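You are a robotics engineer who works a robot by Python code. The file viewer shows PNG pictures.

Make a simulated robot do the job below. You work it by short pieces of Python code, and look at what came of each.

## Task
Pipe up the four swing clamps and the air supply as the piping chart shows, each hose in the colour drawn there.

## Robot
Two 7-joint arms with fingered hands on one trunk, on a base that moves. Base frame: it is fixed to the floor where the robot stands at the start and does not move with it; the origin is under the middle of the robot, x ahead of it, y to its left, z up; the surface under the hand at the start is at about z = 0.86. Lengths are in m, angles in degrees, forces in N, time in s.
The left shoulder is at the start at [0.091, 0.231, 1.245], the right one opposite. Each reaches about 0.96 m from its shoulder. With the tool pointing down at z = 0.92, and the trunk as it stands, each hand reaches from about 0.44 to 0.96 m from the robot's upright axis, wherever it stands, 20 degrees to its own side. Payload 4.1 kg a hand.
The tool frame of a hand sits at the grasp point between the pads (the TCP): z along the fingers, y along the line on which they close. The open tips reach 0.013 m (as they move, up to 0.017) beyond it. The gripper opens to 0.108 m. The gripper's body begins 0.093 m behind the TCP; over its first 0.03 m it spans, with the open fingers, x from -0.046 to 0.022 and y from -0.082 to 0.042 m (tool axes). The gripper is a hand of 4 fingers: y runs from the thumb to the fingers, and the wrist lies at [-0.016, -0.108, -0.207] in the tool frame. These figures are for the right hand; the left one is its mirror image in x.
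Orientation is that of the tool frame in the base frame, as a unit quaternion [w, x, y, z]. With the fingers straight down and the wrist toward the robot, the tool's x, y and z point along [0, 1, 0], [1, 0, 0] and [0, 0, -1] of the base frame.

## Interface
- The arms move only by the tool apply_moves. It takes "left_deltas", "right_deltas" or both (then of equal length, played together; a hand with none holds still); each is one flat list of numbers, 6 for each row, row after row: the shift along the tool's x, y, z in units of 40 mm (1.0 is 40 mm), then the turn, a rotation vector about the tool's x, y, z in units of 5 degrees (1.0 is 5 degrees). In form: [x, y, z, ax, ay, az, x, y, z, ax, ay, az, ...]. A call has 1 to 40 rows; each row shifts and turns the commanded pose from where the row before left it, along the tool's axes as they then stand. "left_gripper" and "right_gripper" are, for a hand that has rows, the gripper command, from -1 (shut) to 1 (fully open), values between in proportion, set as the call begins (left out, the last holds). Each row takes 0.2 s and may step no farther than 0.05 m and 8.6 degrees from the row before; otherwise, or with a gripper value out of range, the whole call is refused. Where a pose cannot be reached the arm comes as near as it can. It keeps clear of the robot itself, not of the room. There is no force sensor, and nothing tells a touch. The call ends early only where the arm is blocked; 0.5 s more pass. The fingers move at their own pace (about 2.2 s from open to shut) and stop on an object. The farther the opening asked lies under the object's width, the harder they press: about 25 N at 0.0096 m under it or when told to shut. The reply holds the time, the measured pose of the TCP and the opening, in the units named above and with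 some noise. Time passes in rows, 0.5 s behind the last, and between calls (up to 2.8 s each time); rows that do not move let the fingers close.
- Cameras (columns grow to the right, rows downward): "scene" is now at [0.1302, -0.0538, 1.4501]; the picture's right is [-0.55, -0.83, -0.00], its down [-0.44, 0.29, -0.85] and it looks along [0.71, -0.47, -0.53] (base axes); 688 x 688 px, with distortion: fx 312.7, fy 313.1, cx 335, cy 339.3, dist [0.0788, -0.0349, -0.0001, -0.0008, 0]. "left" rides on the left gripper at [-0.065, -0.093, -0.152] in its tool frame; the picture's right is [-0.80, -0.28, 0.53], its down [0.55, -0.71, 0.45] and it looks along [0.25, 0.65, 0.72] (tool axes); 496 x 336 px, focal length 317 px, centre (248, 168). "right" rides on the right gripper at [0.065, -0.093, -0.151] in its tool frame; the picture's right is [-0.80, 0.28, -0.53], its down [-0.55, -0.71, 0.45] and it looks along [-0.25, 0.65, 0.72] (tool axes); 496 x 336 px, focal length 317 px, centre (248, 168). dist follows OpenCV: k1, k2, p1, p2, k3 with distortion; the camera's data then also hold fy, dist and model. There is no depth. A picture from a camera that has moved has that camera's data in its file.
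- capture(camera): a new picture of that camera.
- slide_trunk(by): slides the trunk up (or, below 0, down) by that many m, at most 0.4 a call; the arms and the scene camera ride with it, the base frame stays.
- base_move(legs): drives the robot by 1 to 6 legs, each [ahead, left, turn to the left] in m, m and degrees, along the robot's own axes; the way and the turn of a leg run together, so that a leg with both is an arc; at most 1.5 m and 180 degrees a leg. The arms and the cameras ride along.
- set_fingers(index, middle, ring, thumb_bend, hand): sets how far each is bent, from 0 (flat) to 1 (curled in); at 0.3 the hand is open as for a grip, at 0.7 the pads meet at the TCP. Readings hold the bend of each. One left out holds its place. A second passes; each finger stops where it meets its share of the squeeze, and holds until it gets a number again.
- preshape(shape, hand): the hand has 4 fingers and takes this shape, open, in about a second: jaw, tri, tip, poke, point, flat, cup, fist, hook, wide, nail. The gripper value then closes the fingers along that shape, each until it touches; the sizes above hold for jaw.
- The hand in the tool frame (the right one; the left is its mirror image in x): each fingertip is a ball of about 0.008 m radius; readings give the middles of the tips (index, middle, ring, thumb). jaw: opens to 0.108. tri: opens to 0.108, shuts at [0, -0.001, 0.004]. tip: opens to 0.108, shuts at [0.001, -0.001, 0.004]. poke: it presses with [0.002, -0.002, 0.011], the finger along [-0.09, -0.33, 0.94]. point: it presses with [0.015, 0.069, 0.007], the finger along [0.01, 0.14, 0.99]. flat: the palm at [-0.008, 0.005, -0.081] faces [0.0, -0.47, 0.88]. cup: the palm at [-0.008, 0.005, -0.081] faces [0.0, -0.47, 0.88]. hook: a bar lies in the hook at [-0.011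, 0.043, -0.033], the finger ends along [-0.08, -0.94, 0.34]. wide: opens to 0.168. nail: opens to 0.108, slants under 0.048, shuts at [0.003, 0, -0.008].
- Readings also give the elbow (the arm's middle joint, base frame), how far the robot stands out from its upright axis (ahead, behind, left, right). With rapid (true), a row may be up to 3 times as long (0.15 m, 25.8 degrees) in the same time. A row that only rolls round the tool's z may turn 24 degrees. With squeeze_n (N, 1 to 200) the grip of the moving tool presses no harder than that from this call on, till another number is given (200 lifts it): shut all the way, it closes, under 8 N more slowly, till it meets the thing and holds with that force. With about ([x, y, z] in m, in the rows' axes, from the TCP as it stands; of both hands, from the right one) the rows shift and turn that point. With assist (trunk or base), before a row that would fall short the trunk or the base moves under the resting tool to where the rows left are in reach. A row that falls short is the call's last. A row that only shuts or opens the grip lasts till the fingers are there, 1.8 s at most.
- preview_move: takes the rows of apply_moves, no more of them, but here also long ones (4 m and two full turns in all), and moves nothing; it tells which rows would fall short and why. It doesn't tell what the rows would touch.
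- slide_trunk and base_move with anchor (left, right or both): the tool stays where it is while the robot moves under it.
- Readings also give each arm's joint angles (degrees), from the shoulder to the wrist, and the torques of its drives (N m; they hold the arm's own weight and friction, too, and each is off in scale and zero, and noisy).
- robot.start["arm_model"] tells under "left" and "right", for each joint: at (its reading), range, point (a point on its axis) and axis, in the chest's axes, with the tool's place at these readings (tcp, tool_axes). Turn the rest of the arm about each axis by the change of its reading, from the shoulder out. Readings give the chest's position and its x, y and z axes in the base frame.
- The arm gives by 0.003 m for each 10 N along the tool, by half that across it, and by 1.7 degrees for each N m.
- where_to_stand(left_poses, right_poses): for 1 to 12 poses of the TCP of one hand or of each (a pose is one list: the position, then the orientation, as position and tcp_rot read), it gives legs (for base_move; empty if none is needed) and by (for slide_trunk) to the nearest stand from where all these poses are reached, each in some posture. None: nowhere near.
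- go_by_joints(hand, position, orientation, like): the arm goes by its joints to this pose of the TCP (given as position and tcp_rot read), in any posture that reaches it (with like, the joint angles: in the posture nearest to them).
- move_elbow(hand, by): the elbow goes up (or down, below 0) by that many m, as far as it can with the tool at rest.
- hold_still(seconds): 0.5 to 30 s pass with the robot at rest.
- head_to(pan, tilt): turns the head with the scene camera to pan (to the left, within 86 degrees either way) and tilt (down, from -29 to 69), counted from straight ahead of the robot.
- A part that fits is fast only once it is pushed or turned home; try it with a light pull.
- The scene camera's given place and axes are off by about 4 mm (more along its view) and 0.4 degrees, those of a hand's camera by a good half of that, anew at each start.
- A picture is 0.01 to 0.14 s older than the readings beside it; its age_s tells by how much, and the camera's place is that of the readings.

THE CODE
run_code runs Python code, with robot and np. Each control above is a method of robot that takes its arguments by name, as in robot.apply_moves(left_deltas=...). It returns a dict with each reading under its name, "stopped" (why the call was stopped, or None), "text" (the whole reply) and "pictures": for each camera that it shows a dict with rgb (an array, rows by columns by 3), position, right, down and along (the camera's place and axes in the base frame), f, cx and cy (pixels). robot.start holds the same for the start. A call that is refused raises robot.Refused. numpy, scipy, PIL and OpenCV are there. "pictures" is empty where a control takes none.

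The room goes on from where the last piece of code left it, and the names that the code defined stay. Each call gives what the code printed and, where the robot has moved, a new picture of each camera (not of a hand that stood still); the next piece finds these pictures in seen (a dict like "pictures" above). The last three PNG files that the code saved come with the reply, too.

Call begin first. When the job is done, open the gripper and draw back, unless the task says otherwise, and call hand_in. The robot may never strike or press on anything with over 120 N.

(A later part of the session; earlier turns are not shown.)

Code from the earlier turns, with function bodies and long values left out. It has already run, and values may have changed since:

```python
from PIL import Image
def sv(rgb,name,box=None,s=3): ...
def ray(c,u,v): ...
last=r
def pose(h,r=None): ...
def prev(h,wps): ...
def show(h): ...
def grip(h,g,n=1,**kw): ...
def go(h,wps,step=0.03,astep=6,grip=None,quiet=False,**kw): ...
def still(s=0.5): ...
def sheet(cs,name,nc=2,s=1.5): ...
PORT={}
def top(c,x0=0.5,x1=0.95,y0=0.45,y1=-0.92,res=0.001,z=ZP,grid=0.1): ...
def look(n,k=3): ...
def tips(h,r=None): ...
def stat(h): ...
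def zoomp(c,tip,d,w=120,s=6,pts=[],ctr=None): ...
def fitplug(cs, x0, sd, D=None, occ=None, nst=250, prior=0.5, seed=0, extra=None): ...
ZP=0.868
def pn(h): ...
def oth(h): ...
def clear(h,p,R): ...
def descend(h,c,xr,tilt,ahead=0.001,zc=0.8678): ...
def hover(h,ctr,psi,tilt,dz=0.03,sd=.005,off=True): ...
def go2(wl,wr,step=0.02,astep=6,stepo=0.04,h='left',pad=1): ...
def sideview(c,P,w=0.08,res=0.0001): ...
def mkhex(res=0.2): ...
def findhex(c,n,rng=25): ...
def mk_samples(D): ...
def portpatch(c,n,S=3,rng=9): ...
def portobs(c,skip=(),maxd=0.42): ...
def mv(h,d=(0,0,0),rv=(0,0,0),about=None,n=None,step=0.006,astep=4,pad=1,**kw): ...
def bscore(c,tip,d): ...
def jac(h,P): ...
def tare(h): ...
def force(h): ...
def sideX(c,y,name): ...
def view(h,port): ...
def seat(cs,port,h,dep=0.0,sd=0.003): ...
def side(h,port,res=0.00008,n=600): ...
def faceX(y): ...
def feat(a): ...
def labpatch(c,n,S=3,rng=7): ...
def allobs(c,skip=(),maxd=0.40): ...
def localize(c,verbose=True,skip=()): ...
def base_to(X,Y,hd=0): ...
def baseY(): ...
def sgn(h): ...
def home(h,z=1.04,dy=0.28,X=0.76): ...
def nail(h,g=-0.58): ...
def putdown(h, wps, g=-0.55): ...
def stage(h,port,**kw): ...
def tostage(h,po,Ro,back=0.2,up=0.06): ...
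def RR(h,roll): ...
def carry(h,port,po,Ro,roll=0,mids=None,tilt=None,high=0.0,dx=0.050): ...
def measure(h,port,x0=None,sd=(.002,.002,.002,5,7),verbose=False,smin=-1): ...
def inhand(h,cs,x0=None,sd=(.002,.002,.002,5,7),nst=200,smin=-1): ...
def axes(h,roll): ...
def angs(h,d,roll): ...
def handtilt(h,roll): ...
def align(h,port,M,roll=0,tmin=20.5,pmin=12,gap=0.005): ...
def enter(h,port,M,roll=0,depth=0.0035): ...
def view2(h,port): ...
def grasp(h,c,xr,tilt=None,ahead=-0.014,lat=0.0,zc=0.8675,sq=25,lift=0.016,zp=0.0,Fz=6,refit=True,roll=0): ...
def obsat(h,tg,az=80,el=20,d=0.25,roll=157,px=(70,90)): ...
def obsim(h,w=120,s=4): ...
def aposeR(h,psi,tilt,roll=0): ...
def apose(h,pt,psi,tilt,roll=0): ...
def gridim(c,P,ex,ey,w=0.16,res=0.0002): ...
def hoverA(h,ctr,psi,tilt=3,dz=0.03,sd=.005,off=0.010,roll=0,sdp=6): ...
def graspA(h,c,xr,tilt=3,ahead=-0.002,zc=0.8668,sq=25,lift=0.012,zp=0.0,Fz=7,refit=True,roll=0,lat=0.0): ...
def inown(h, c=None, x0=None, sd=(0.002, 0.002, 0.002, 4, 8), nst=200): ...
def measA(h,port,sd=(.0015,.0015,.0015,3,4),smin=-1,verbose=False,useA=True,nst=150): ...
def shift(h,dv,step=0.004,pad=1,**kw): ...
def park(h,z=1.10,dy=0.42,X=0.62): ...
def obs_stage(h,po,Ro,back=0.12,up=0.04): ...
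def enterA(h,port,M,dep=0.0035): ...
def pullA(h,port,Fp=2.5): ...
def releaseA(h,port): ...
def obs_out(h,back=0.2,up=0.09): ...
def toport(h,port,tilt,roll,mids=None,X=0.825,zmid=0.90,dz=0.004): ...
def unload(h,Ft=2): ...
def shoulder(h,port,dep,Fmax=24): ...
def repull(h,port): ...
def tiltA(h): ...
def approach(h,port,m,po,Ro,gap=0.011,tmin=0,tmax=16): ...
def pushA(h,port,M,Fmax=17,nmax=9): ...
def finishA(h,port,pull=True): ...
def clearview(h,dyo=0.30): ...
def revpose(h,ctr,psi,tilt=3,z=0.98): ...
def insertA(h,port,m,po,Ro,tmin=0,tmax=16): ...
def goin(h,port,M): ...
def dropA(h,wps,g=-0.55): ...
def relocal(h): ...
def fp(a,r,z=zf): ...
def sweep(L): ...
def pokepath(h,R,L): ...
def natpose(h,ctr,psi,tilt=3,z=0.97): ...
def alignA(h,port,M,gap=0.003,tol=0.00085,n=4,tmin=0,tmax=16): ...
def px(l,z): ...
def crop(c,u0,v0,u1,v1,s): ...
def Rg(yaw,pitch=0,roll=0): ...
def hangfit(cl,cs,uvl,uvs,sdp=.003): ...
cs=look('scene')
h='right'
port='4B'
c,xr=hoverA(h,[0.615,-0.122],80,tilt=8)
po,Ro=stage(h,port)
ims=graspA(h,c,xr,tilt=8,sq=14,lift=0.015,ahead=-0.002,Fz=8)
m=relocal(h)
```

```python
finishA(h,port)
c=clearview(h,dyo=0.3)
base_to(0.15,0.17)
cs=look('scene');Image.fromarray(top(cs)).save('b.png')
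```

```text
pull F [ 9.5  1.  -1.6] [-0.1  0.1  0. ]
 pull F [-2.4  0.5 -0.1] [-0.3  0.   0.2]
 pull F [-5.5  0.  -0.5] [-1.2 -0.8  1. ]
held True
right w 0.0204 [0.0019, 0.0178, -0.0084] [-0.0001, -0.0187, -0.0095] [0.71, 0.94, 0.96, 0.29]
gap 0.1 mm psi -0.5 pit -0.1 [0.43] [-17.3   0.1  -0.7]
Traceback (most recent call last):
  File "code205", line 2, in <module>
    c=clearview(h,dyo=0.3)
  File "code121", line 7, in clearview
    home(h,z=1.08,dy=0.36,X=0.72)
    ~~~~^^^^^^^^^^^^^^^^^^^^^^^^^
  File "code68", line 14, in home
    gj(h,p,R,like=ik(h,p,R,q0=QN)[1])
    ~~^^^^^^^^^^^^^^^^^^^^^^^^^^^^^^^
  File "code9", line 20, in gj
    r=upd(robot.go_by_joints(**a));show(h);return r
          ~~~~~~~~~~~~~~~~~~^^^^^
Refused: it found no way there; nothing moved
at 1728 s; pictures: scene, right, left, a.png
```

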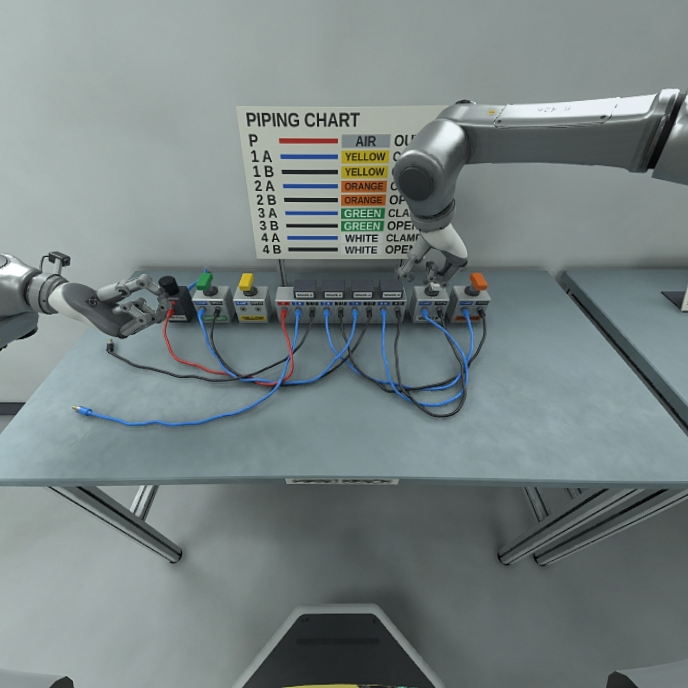

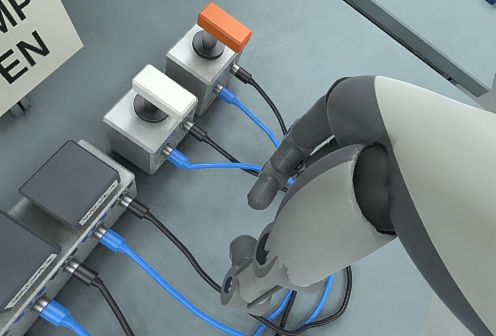

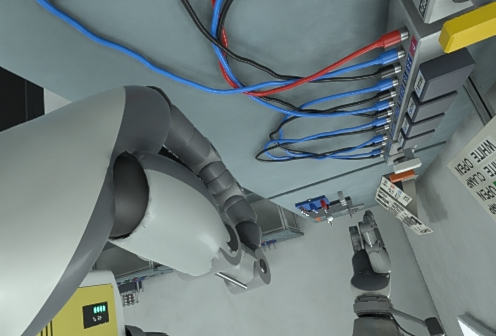

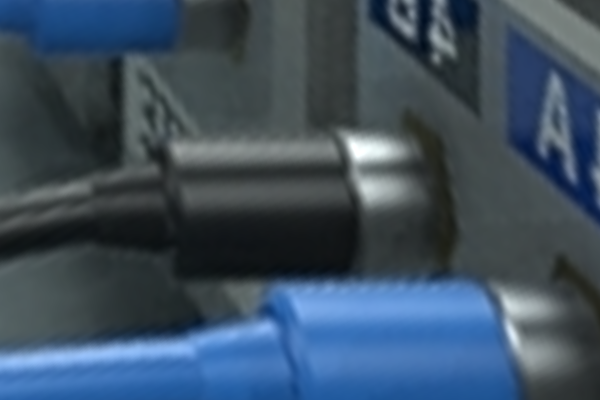

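```python
w=[apose(h,[0.76,-0.35,1.04],20,8,8),apose(h,[0.68,-0.30,1.04],55,5,0)]
t=prev(h,w)['text'];print(t)
if t.startswith('every'):
    go(h,w,step=0.035)
    base_to(0.15,0.17)
    cs=look('scene');Image.fromarray(top(cs)).save('b.png')
```

```text
every row is in reach
right fingertips at the last pose, as now bent (base frame): [[0.537, -0.539, 1.04], [0.512, -0.529, 1.082], [0.495, -0.537, 1.089], [0.516, -0.51, 1.041]]
right p [ 0.6784 -0.3023  1.0334] x [0.57  0.817 0.087] y [ 0.82  -0.572  0.002] z [ 0.051  0.071 -0.996] w 0.0199 q [106.3, 45.7, -94.6, 117.6, -108.3, 88.4, -48.2] elb [ 0.583 -0.569  1.382]
base [0.1475 0.1705] 0.5
at 1734 s; pictures: scene, right, left, b.png
```

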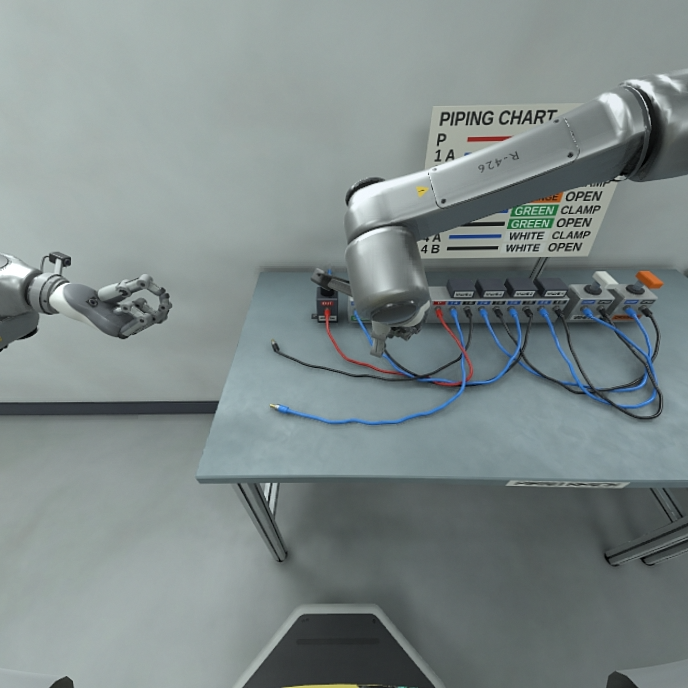

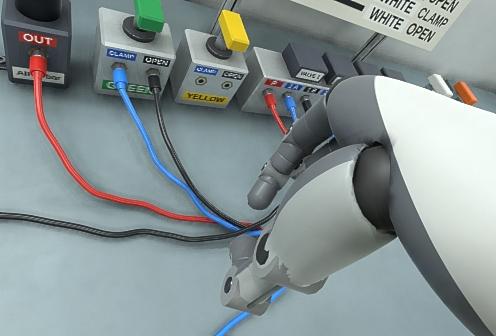

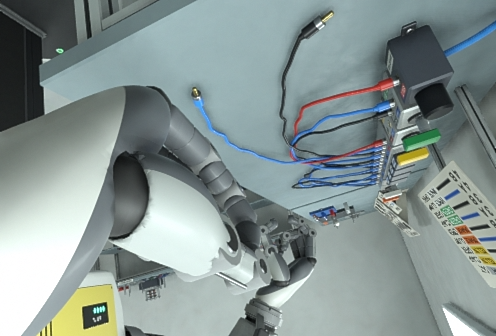

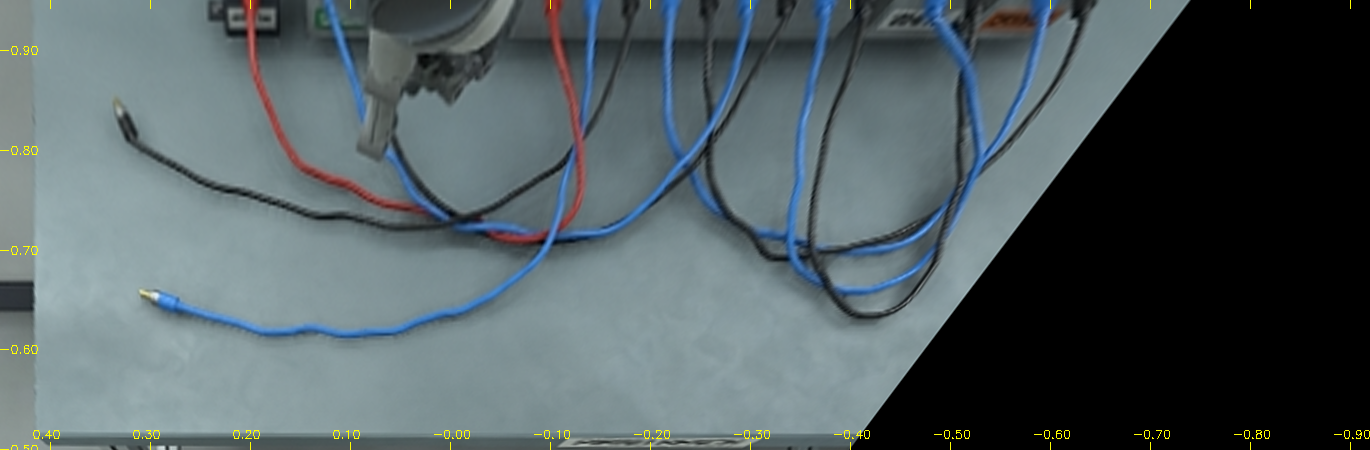

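```python
h='right';port='YC'
nail(h)
c,xr=hoverA(h,[0.649,0.282],70,tilt=8)
po,Ro=stage(h,port)
print(prev(h,[apose(h,[0.649,0.282,0.868],70,8),apose(h,[0.71,0.255,0.92],52,7,4),apose(h,[0.775,0.17,0.96],30,9,10),apose(h,[0.805,0.07,0.96],10,10,14),apose(h,[0.83,0.021,0.92],0,12,20),apose(h,[0.895,0.021,0.911],0,12,20)])['text'])
```

```text
right w 0.0225 [0.0023, 0.0186, -0.0081] [-0.0003, -0.0199, -0.0092] [0.7, 0.93, 0.95, 0.3]
right p [0.6393 0.2848 0.8886] x [0.333 0.932 0.139] y [ 0.942 -0.336 -0.002] z [ 0.045  0.132 -0.99 ] w 0.0225 q [98.0, 13.0, -97.5, 101.3, -122.4, 83.6, -41.4] elb [0.615 0.011 1.269]
[ 0.6498  0.2827  0.868  70.824   0.    ] [np.float64(0.38)]
obs [0.7717 0.0709 0.9753] [0.025 0.059 0.225] (np.float64(0.0), array([ 47.,  31., -58.,  78., -53.,  41., -65.]), np.float64(54.0)) 0.079
every row is in reach
right fingertips at the last pose, as now bent (base frame): [[0.835, -0.317, 0.905], [0.819, -0.303, 0.95], [0.802, -0.295, 0.956], [0.846, -0.283, 0.918]]
at 1738 s; pictures: scene, right, a.png
```

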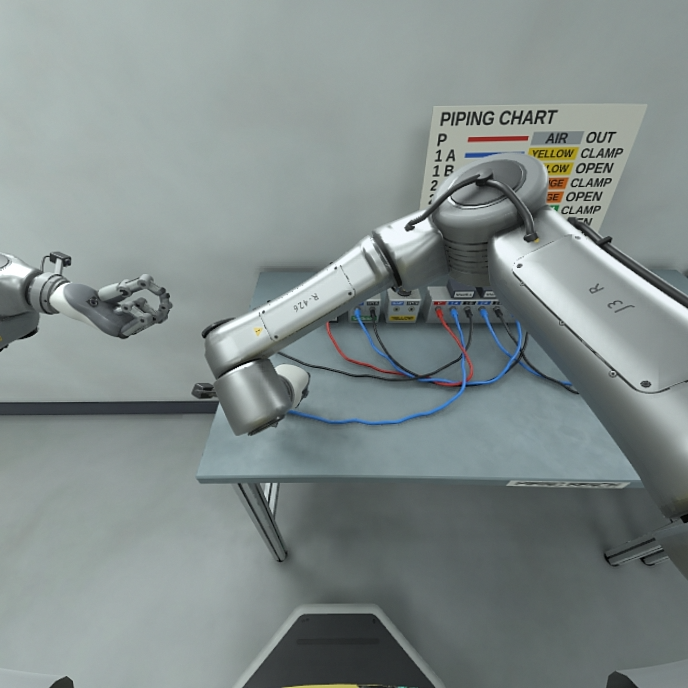

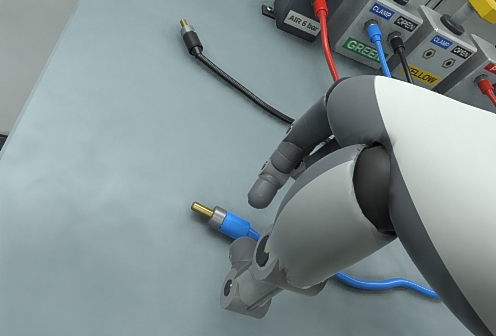

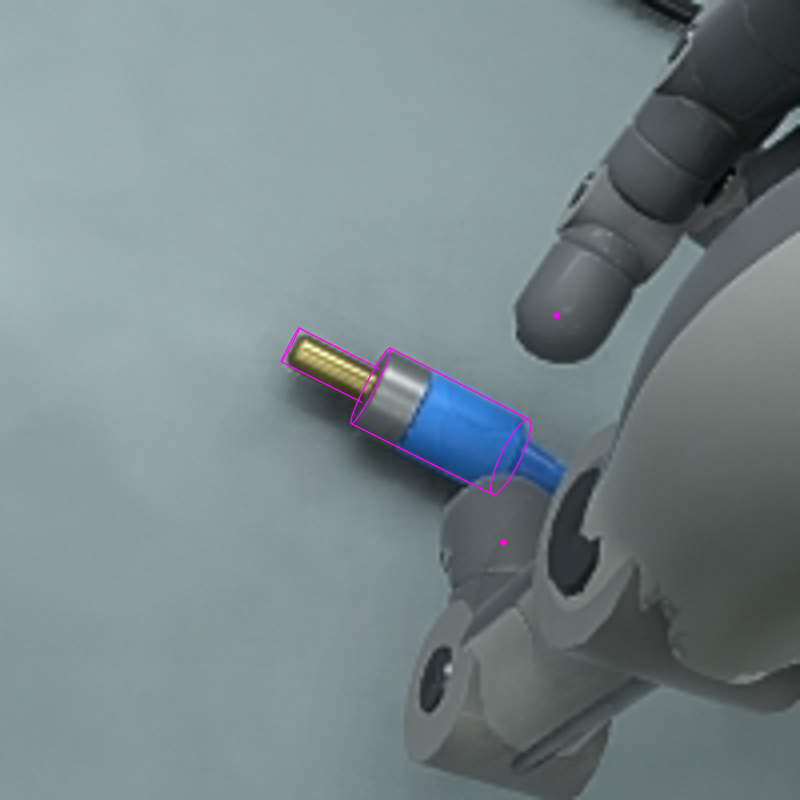

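```python
ims=graspA(h,c,xr,tilt=8,sq=14,lift=0.015,ahead=-0.002,Fz=9)
sheet(ims,'a.png')
if last[h+'_grip_width']>0.008:
    m=toport(h,port,12,20,mids=[(0.70,0.26,0.92,54),(0.77,0.18,0.96,32),(0.805,0.09,0.965,12),(0.815,0.028,0.955,2)],X=0.83,dz=0.01)
```

```text
refit [-0.2  1.7  0. ] [np.float64(0.41)]
F [-1.2  0.4 -4.5] [0.6481 0.2777 0.8692]
F [-0.4  0.5 -9.5] [0.6477 0.278  0.8692]
right w 0.0133 [0.0032, 0.0121, -0.009] [0.0001, -0.0137, -0.0102] [0.72, 0.96, 0.97, 0.3]
[0.6497 0.2786 0.8583] idx [0.6617 0.2765 0.8677] th [0.6379 0.2834 0.8688] w 0.0127 [0.0032, 0.0121, -0.009] [0.0022, -0.0127, -0.0103] [17.9  6.6  6.3 -1.2  0.5 -0.1 -0.3]
[0.6486 0.2779 0.8714] idx [0.6605 0.2759 0.8796] th [0.636  0.2821 0.8802] w 0.0113 [0.0031, 0.0118, -0.0079] [0.0011, -0.0134, -0.0087] [18.7  7.4  7.3 -1.3  0.3  0.2 -0.2]
right p [0.8304 0.0252 0.9144] x [ 0.978 -0.068  0.197] y [ 0.003 -0.94  -0.342] z [ 0.208  0.335 -0.919] w 0.0095 q [85.4, 43.9, -90.2, 80.0, -101.9, 81.6, -28.4] elb [ 0.596 -0.208  1.255]
right [('YC', 0.94, 0.3), ('YO', 0.94, 0.4), ('LYC', 0.92, 0.3), ('LYO', 0.91, 0.2), ('NYl', 0.91, 0.2), ('NYr', 0.88, 0.4)] [-0.  -0.9 -0.8 -2.4 -0.7 -1. ]
t 1748.1 w 0.0095 psi -5.1 pit 11.5 [0.45] s 0.0348 axis off(tool) [0.  0.  1.3] rel pitch 0.6 yaw 1.2
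at 1749 s; pictures: scene, right, a.png, b.png
```

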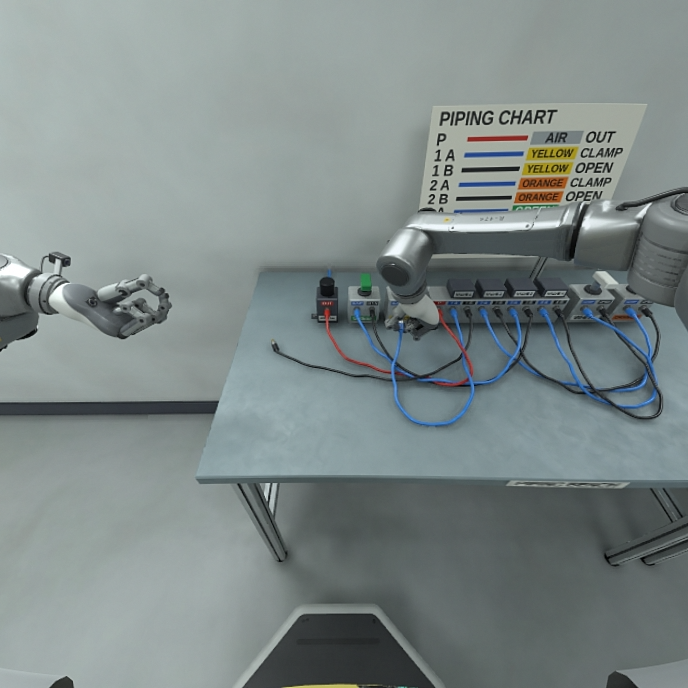

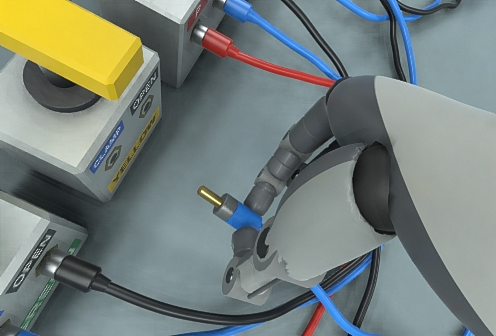

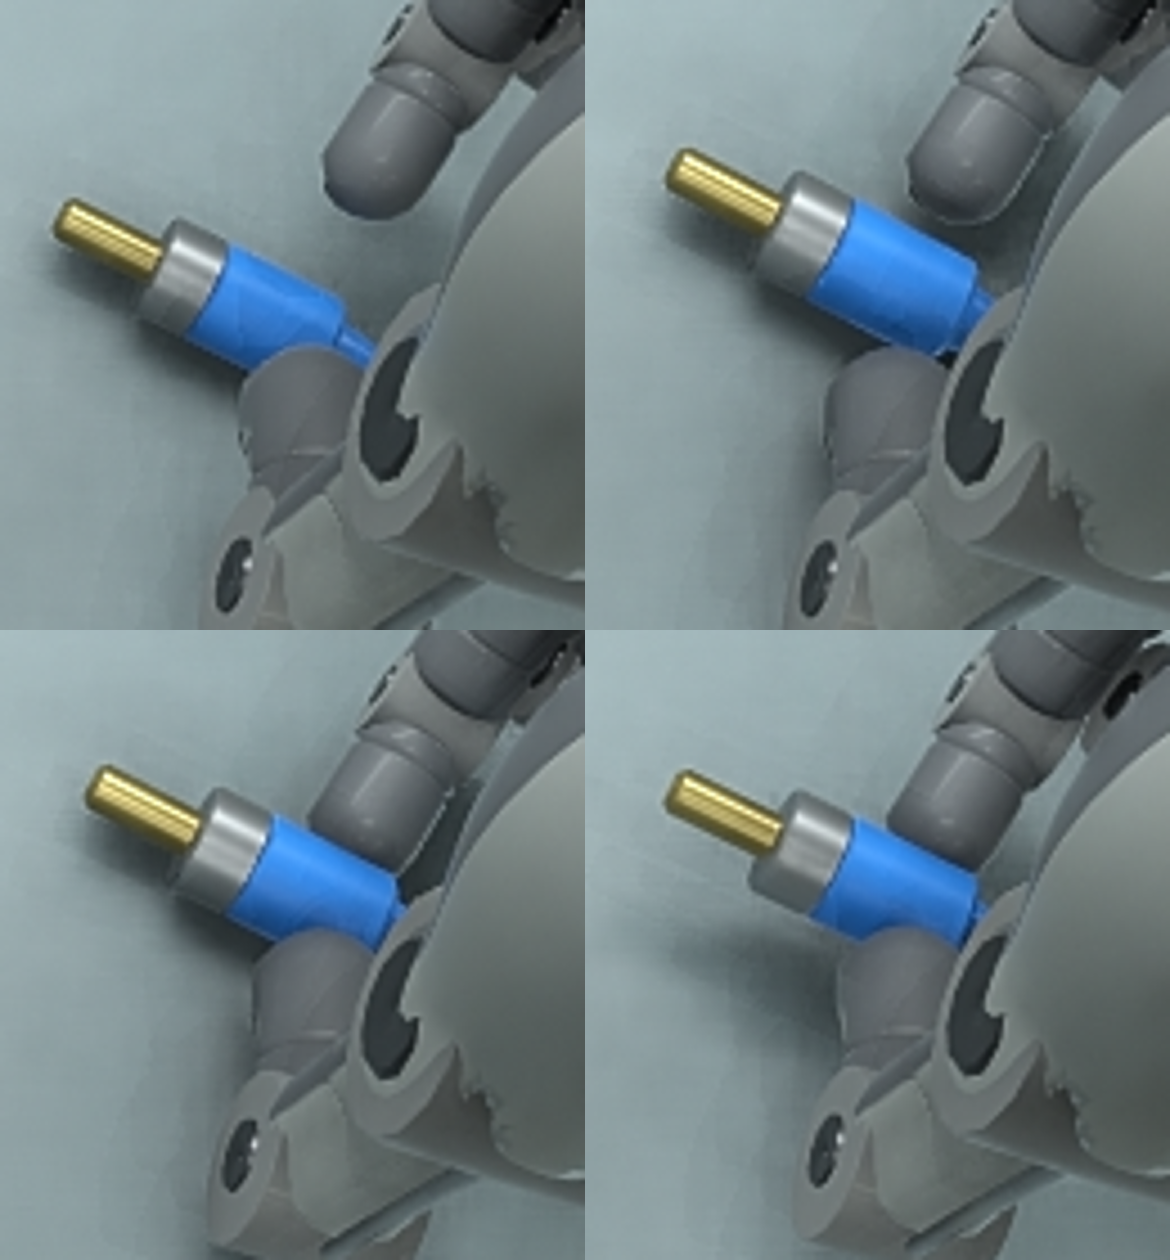

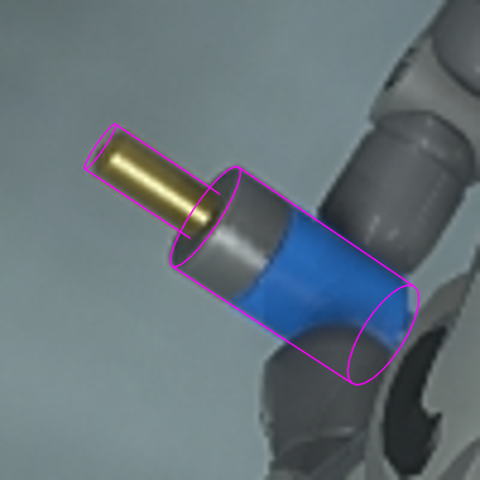

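```python
obs_stage(h,po,Ro,back=0.12,up=0.04)
m=relocal(h)
M=approach(h,port,m,po,Ro,tmin=11.5,tmax=16)
M=alignA(h,port,M,tmin=11.5,tmax=16);sv(M[3],'a.png',s=1.2)
```

```text
right [('YC', 0.94, 0.3), ('YO', 0.94, 0.2), ('LYC', 0.91, 0.3), ('LYO', 0.89, 0.3), ('NYl', 0.91, 0.1), ('NYr', 0.89, 0.3)] [-0.2 -2.8 -0.7 -2.1  0.5  0.8]
t 1754.5 w 0.0088 psi -9.5 pit 19.8 [0.47] s 0.0350 axis off(tool) [ 0.6 -0.1  3.3] rel pitch 9.8 yaw 2.0
t 1756.6 w 0.0088 ERR [-9.4 -0.7 -2.2] psi -3.0 pit 17.1 [0.32 0.37] s 0.0350 off [0.6 0.8 5.6] rel p 6.8 y 2.9 lm 6
t 1757.4 w 0.0088 ERR [-3.7 -0.9 -0.8] psi -0.5 pit 17.5 [0.29 0.34] s 0.0337 off [0.7 1.3 6. ] rel p 7.4 y 2.7 lm 5
t 1758.1 w 0.0088 ERR [-3.6 -0.9 -1.2] psi -0.3 pit 17.2 [0.28 0.34] s 0.0337 off [0.7 1.4 6.2] rel p 7.1 y 2.7 lm 5
t 1758.8 w 0.0088 ERR [-4.1  0.9 -0.5] psi -0.4 pit 15.9 [0.32 0.36] s 0.0342 off [0.6 1.8 7. ] rel p 5.8 y 3.2 lm 5
t 1759.7 w 0.0088 ERR [-4.1 -0.4  0. ] psi -0.1 pit 15.8 [0.33 0.37] s 0.0347 off [0.6 1.4 6.6] rel p 5.6 y 3.0 lm 5
tilt 11.6
at 1760 s; pictures: scene, right, left, a.png
```

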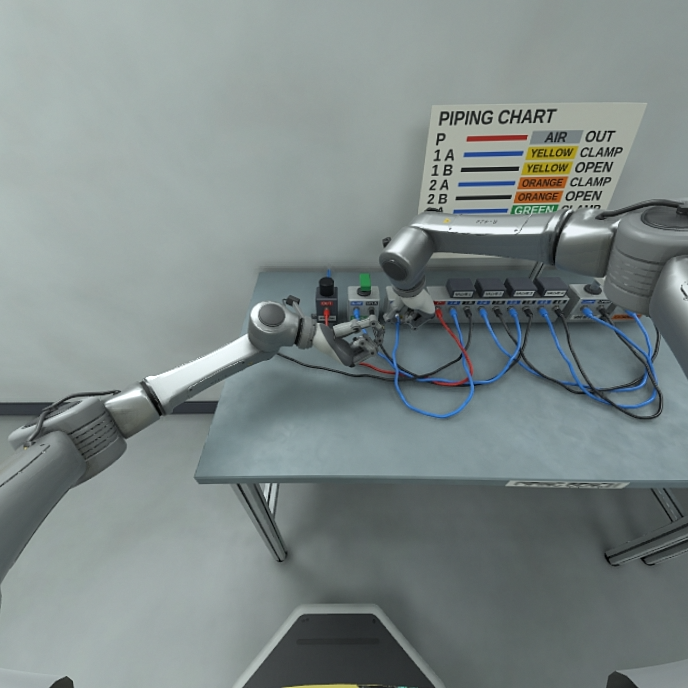

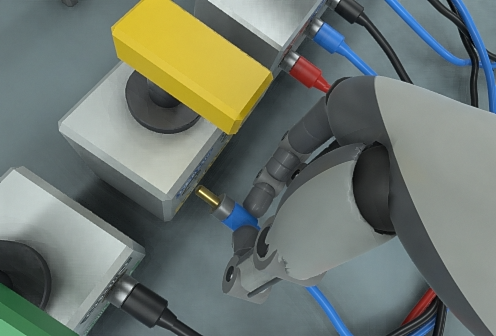

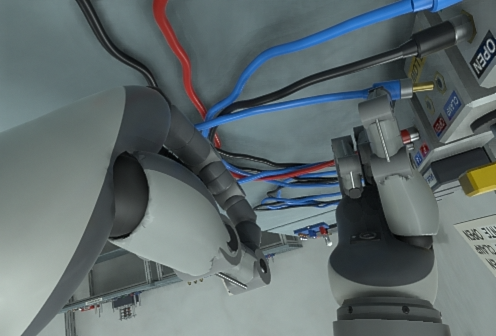

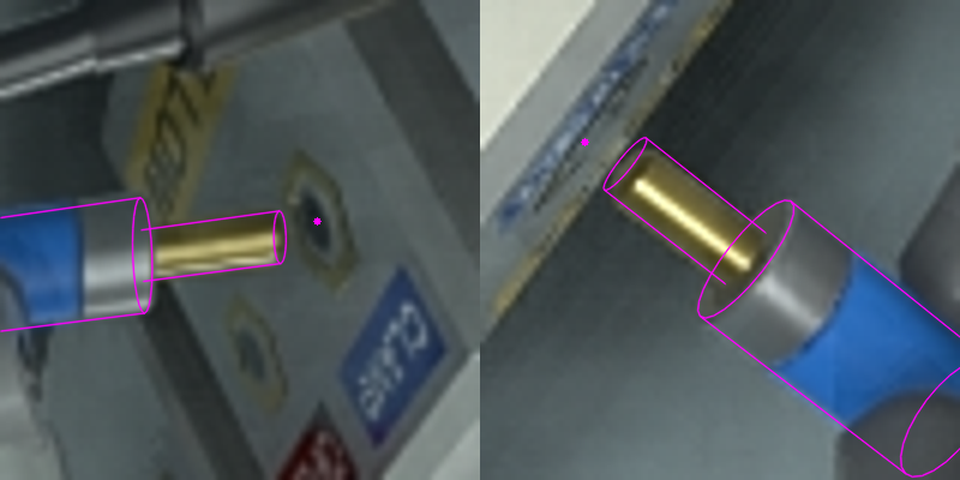

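```python
M0=M
M,F=enterA(h,port,M,dep=0.003);ims=[M[3]]
if F[0]<5 and M[1][0]-PORT[port][0]>0.001:
    shift(h,[0.002,0,0.0055],step=0.003,pad=1,squeeze_n=11);print(force(h))
    M=measA(h,port,nst=60,smin=0,sd=(.0015,.0015,.002,3,5));ims.append(M[3])
sheet(ims,'a.png',1,1.1)
```

```text
enter F [ 2.2 -0.  -0.6] [ 5.6 -0.  -1.3]
t 1760.6 w 0.0088 ERR [ 2.3 -1.2 -0.1] psi -1.4 pit 15.8 [0.31 0.38] s 0.0346 off [0.6 1.5 6.5] rel p 6.1 y 4.0 lm 2
[ 3.9  0.4 -0.3]
t 1761.8 w 0.0071 ERR [ 3.5 -3.6 -1. ] psi -2.6 pit 10.1 [0.31 0.42] s 0.0331 off [-0.   1.8  8.5] rel p 1.3 y 7.3 lm 2
at 1762 s; pictures: scene, right, a.png
```

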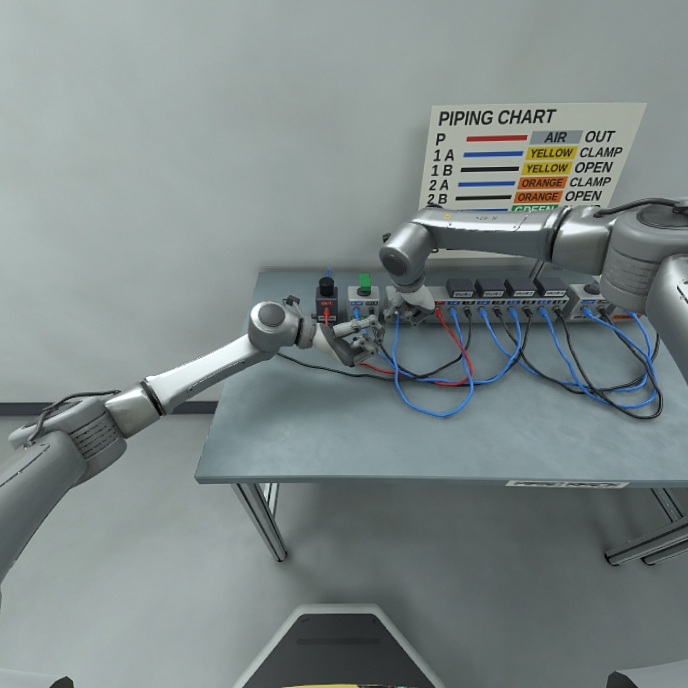

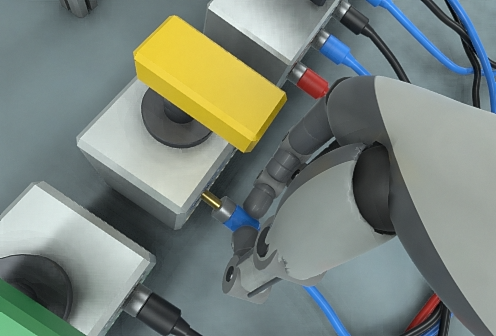

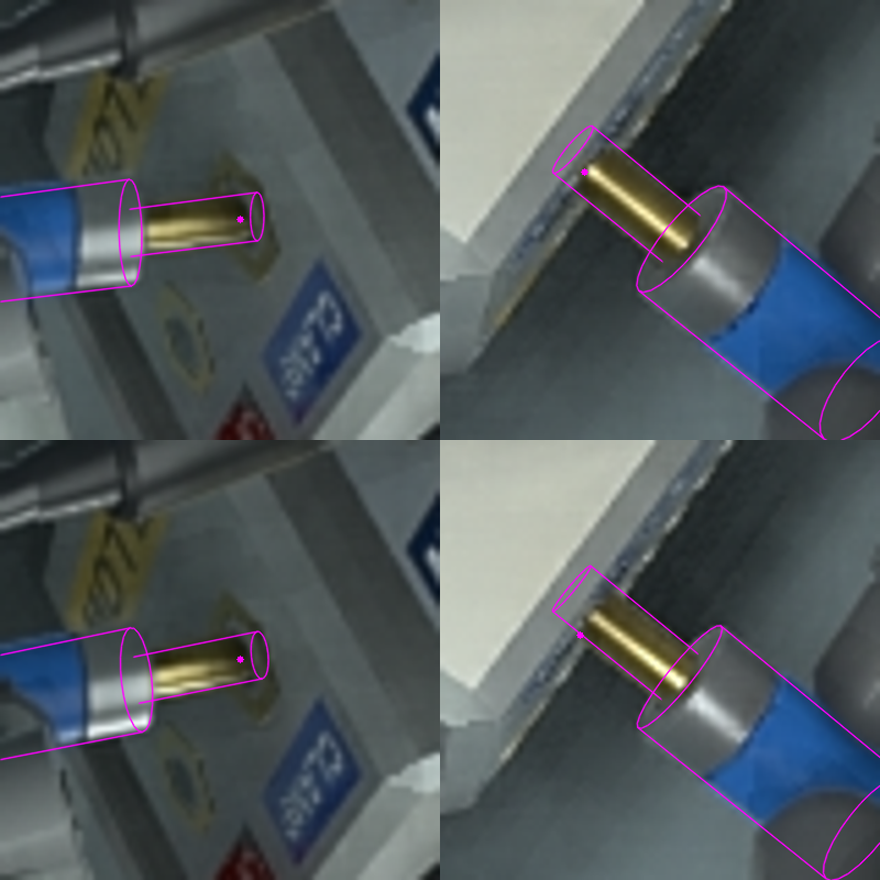

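```python
P=PORT[port];xs=P[0]+0.0143-0.034
for i,dv in enumerate([[0.003,0,0.002],[0.003,0,0.0005],[0.0028,0,0],[0.0025,0,0],[0.0022,0,0],[0.0022,0,0],[0.002,0,0]]):
    shift(h,dv,step=0.004,pad=0,squeeze_n=13 if i<2 else 22);F=force(h);m_=sum(tips(h))/2
    print(F,'to go %.1f'%((xs-m_[0])*1000),((m_-P)[1:]*1000).round(1),last[h+'_grip_width'])
    if last[h+'_grip_width']<0.003 or F[0]>20 or (F[0]>15 and m_[0]>xs-0.0005) or m_[0]>xs+0.003 or np.abs(F[1:]).max()>8: break
sv(view2(h,port),'b.png',s=1.2)
```

```text
[8.  0.6 0.2] to go 12.4 [-0.9  1.6] 0.0074
[ 5.   1.6 -0.8] to go 7.4 [-1.5  2.8] 0.0074
[ 8.7  2.1 -1.2] to go 5.8 [-1.5  2. ] 0.0049
[14.   3.  -2.3] to go 4.7 [-4.1  1.1] 0.0046
[ 5.1  5.5 -6.5] to go -2.5 [-8.8  5.6] 0.0035
[ 4.5  4.7 -5.3] to go -2.6 [-7.2  6.3] 0.0021
at 1766 s; pictures: scene, right, b.png
```

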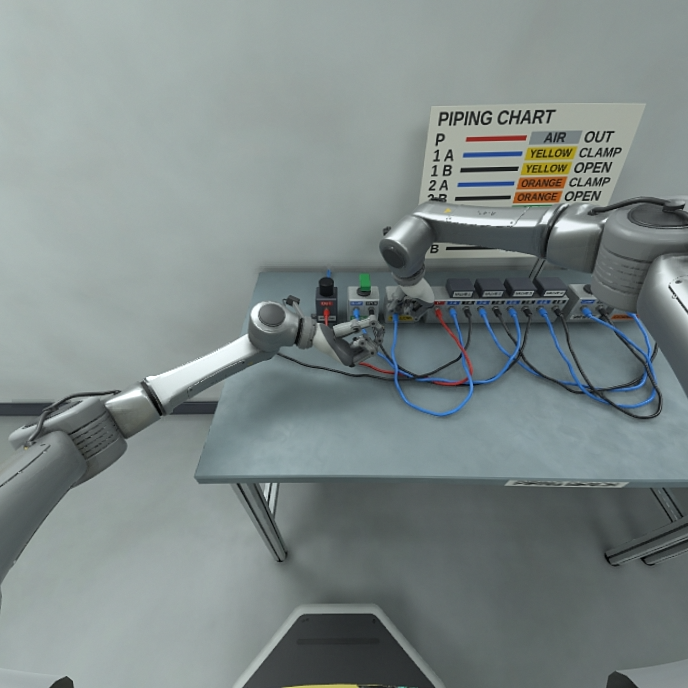

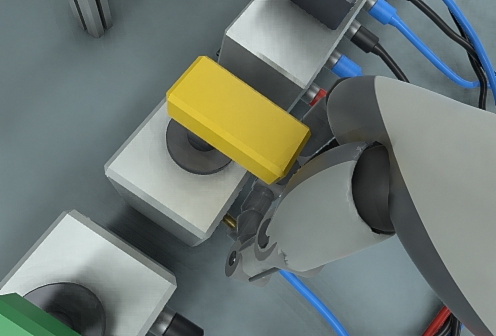

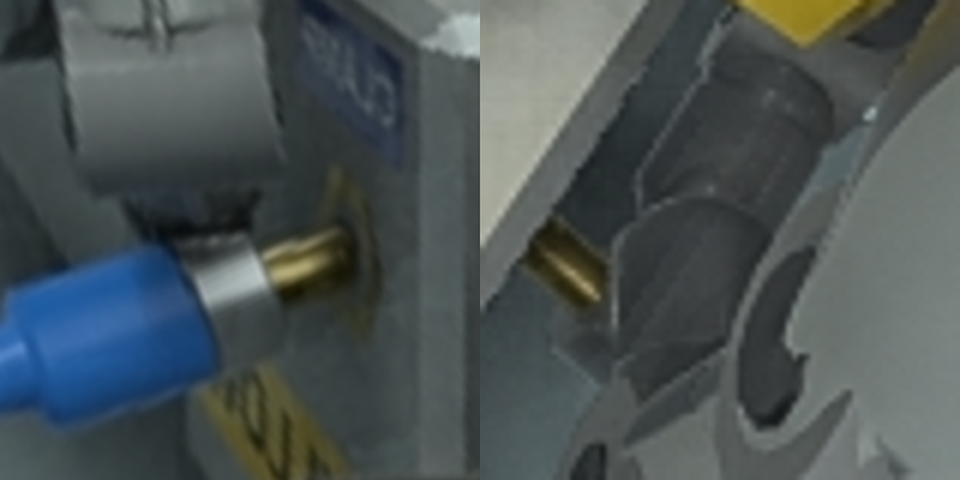

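```python
shift(h,[-0.002,0,0.004],step=0.003,pad=1,squeeze_n=5);print(force(h))
grip(h,-0.58,2,squeeze_n=5);print(force(h))
shift(h,[-0.012,0.004,0.002],step=0.005,pad=1)
sv(view2(h,port),'b.png',s=1.2);stat(h);show(h)
```

```text
[-0.   2.1 -3. ]
right w 0.0233 [0.0018, 0.0191, -0.0072] [0.0006, -0.0205, -0.0088] [0.7, 0.93, 0.95, 0.29]
[-0.2 -0.3  0. ]
[0.888  0.0268 0.9098] idx [0.8914 0.0066 0.9103] th [0.884  0.0427 0.925 ] w 0.0233 [0.0018, 0.0191, -0.0072] [0.0006, -0.0205, -0.0088] [26.   9.   8.4 -2.2  0.6 -0.1 -0.3]
right p [0.888  0.0268 0.9098] x [0.975 0.084 0.203] y [ 0.151 -0.928 -0.34 ] z [ 0.16   0.363 -0.918] w 0.0233 q [84.8, 39.9, -89.4, 67.1, -102.3, 77.1, -45.2] elb [ 0.609 -0.184  1.242]
at 1769 s; pictures: scene, right, b.png
```

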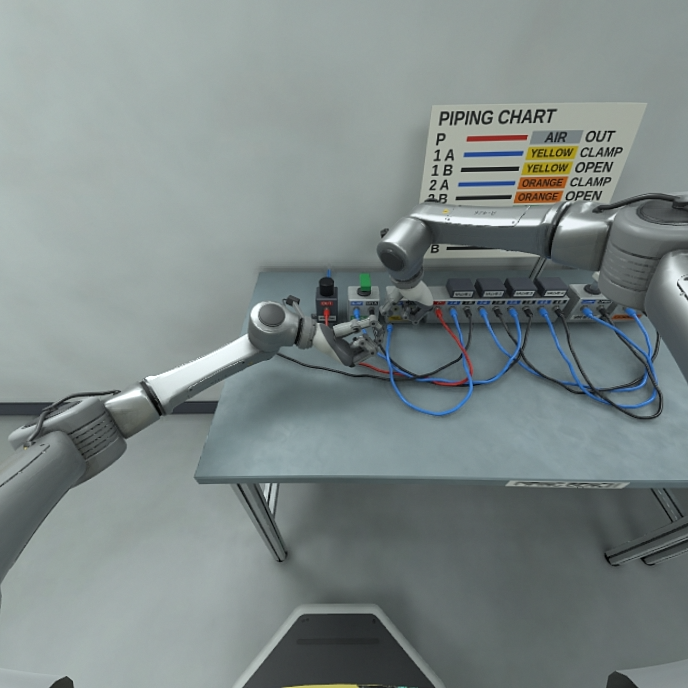

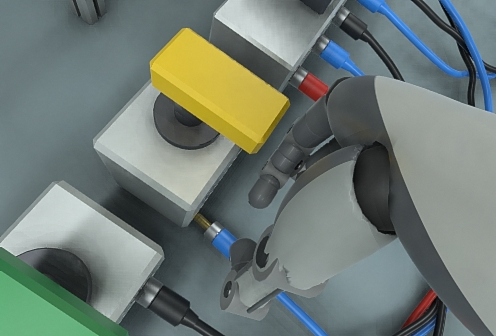

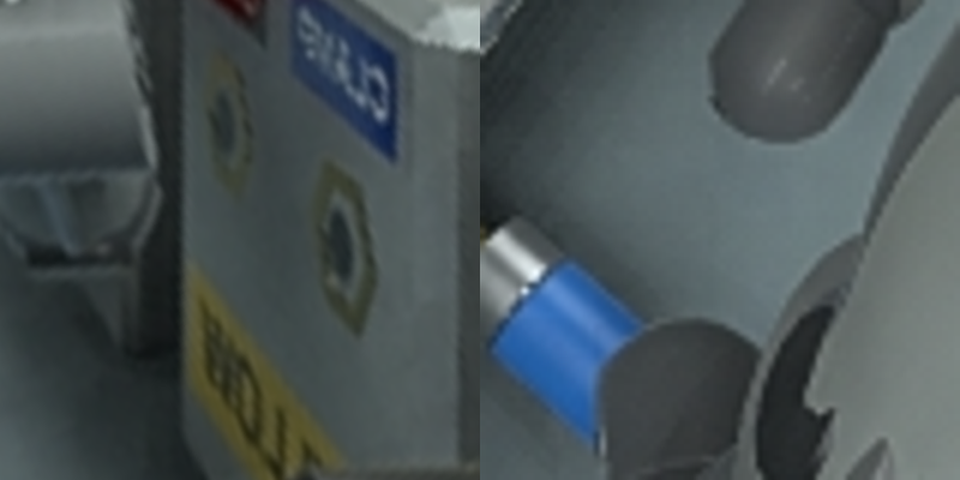

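```python
p,R=pose(h);go(h,[(p+[-0.03,0,0.012],R)],step=0.012);still()
A=localize(look(h,3));B=localize(look('left',3))
sv(A['rgb'],'a.png',s=2);sv(B['rgb'],'b.png',s=2)
```

```text
right p [0.8574 0.0267 0.9214] x [0.975 0.084 0.203] y [ 0.151 -0.928 -0.34 ] z [ 0.16   0.363 -0.918] w 0.0233 q [85.8, 43.4, -89.5, 75.7, -102.5, 78.7, -40.1] elb [ 0.599 -0.202  1.255]
right [('YC', 0.8, 0.1), ('YO', 0.69, 0.2), ('LP', 0.84, 0.3), ('LGO', 0.78, 0.3), ('LYC', 0.75, 0.3), ('NYl', 0.81, 0.2), ('NYr', 0.81, 0.2)] [-1.  -0.   0.1 -0.8 -0.1  0.6]
left [('YC', 0.96, 0.2), ('YO', 0.92, 0.2), ('LP', 0.78, 0.0), ('L1A', 0.75, 0.1), ('LYC', 0.91, 0.2), ('LYO', 0.82, 0.2), ('NYr', 0.91, 0.2)] [ 0.2 -1.2 -0.7  1.   0.8 -0.5]
at 1771 s; pictures: scene, right, a.png, b.png
```

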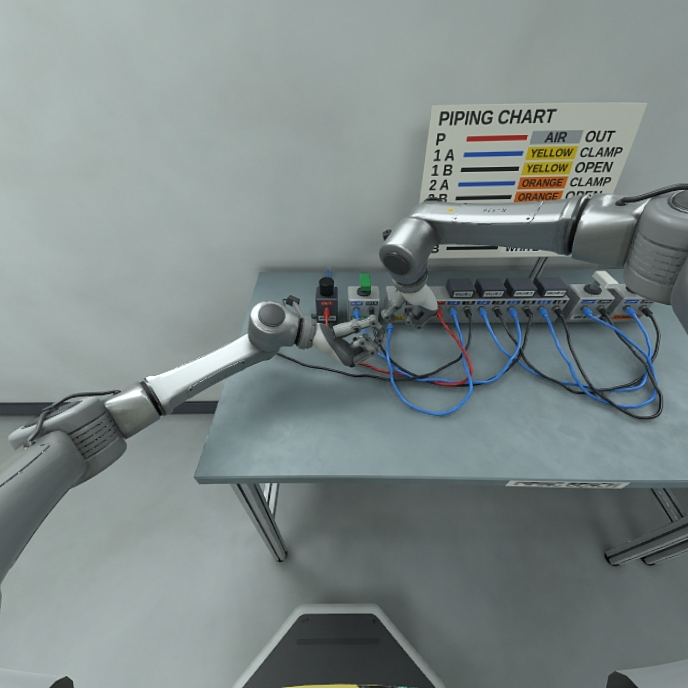

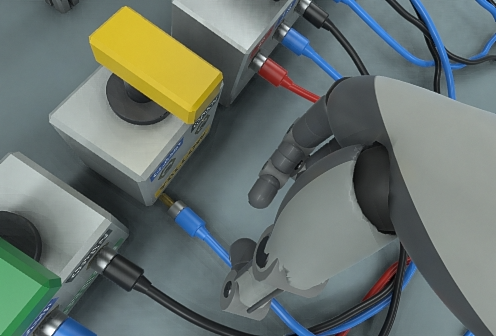

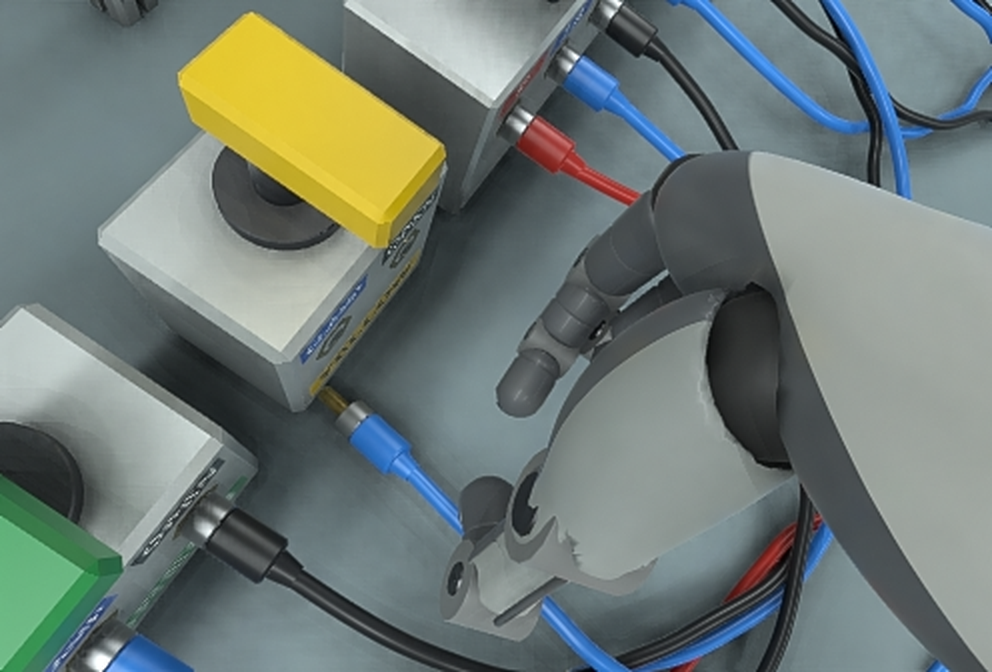

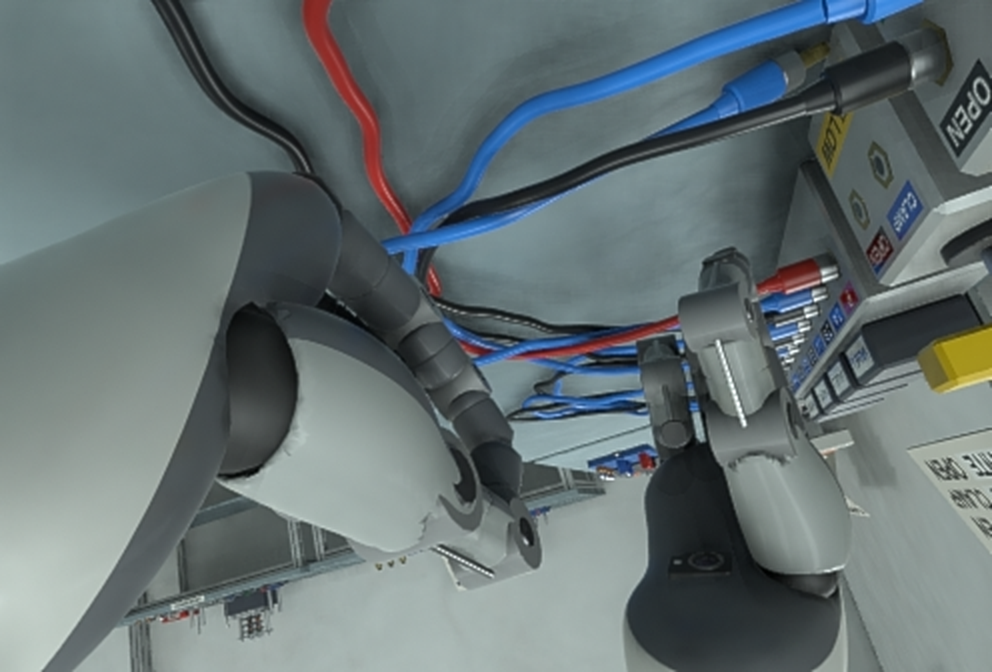

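```python
def onz(c,u,v,z=ZP):
    r=ray(c,u,v);o=c['position'];return o+r*(z-o[2])/r[2]
P0=onz(A,190,222);print(P0)
x,tip,d,q=fitplug([A,B],np.r_[P0[:2],ZP,0,0],[.003,.003,.001,8,3],nst=400);print(x,tip,q)
for uv in [(215,244),(228,259),(280,310)]:
    print(uv,onz(A,*uv,0.868),onz(A,*uv,0.88))
for uv in [(150,290),(185,315),(230,332)]:
    print('GO',uv,onz(A,*uv,0.905),onz(A,*uv,0.89))
Image.fromarray(np.hstack([zoomp(A,tip,d,120,4,ctr=x[:3]),zoomp(B,tip,d,120,4,ctr=x[:3])])).save('a.png')
for tl in (8,12,16):
    for X in (0.84,0.85,0.87): print(tl,X,clear(h,*apose(h,[X,0.0,0.869],0,tl)))
```

```text
[0.8887 0.0348 0.868 ]
[ 0.8885  0.0349  0.871  -8.197  -2.1583] [0.9196 0.0305 0.8698] [np.float64(0.36), np.float64(0.31)]
(215, 244) [0.8645 0.0378 0.868 ] [0.8655 0.0393 0.88  ]
(228, 259) [0.8505 0.0415 0.868 ] [0.8522 0.0427 0.88  ]
(280, 310) [0.7987 0.0507 0.868 ] [0.803  0.0515 0.88  ]
GO (150, 290) [0.8845 0.0837 0.905 ] [0.8845 0.085  0.89  ]
GO (185, 315) [0.8599 0.0844 0.905 ] [0.8581 0.0858 0.89  ]
GO (230, 332) [0.8324 0.0788 0.905 ] [0.8285 0.0797 0.89  ]
8 0.84 [-0.018  0.021  0.131]
8 0.85 [-0.018  0.014  0.124]
8 0.87 [-0.018 -0.006  0.112]
12 0.84 [-0.018  0.024  0.139]
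12 0.85 [-0.018  0.014  0.132]
12 0.87 [-0.018 -0.006  0.119]
16 0.84 [-0.018  0.024  0.148]
16 0.85 [-0.018  0.014  0.14 ]
16 0.87 [-0.018 -0.006  0.126]
at 1771 s; pictures: a.png
```

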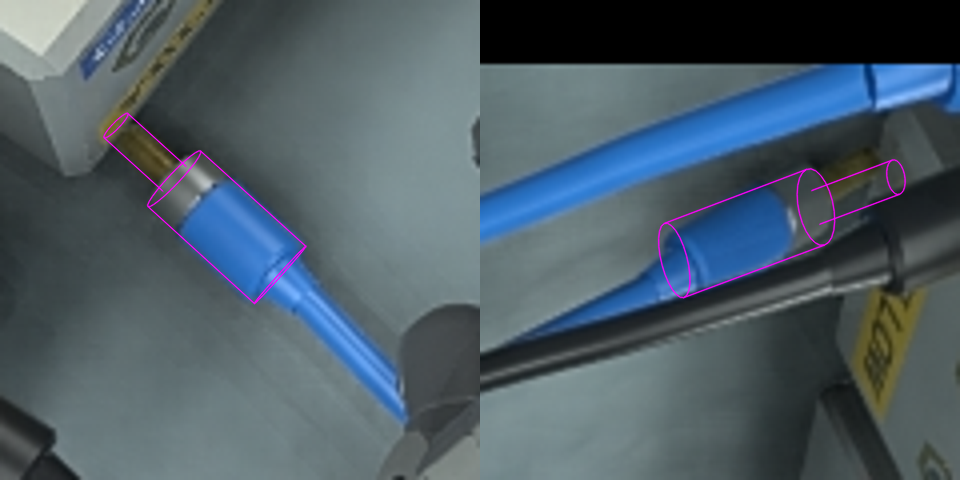

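```python
nA=np.cross(ray(A,215,244),ray(A,228,259.5));nA2=np.cross(ray(A,228,259.5),ray(A,280,310))
for uv in [(360,53),(340,62),(325,69),(280,99),(260,107),(240,114)]:
    r=ray(B,*uv);o=B['position']
    for n_ in (nA2,):
        print(uv,o+r*((A['position']-o)@n_)/(r@n_))
Image.fromarray(crop(B,170,0,480,140,5)).save('a.png')
```

```text
(360, 53) [0.8762 0.0382 0.8748]
(340, 62) [0.861  0.0411 0.8769]
(325, 69) [0.8495 0.0433 0.8787]
(280, 99) [0.813  0.0513 0.8918]
(260, 107) [0.7979 0.054  0.8931]
(240, 114) [0.783  0.0567 0.8936]
at 1771 s; pictures: a.png
```

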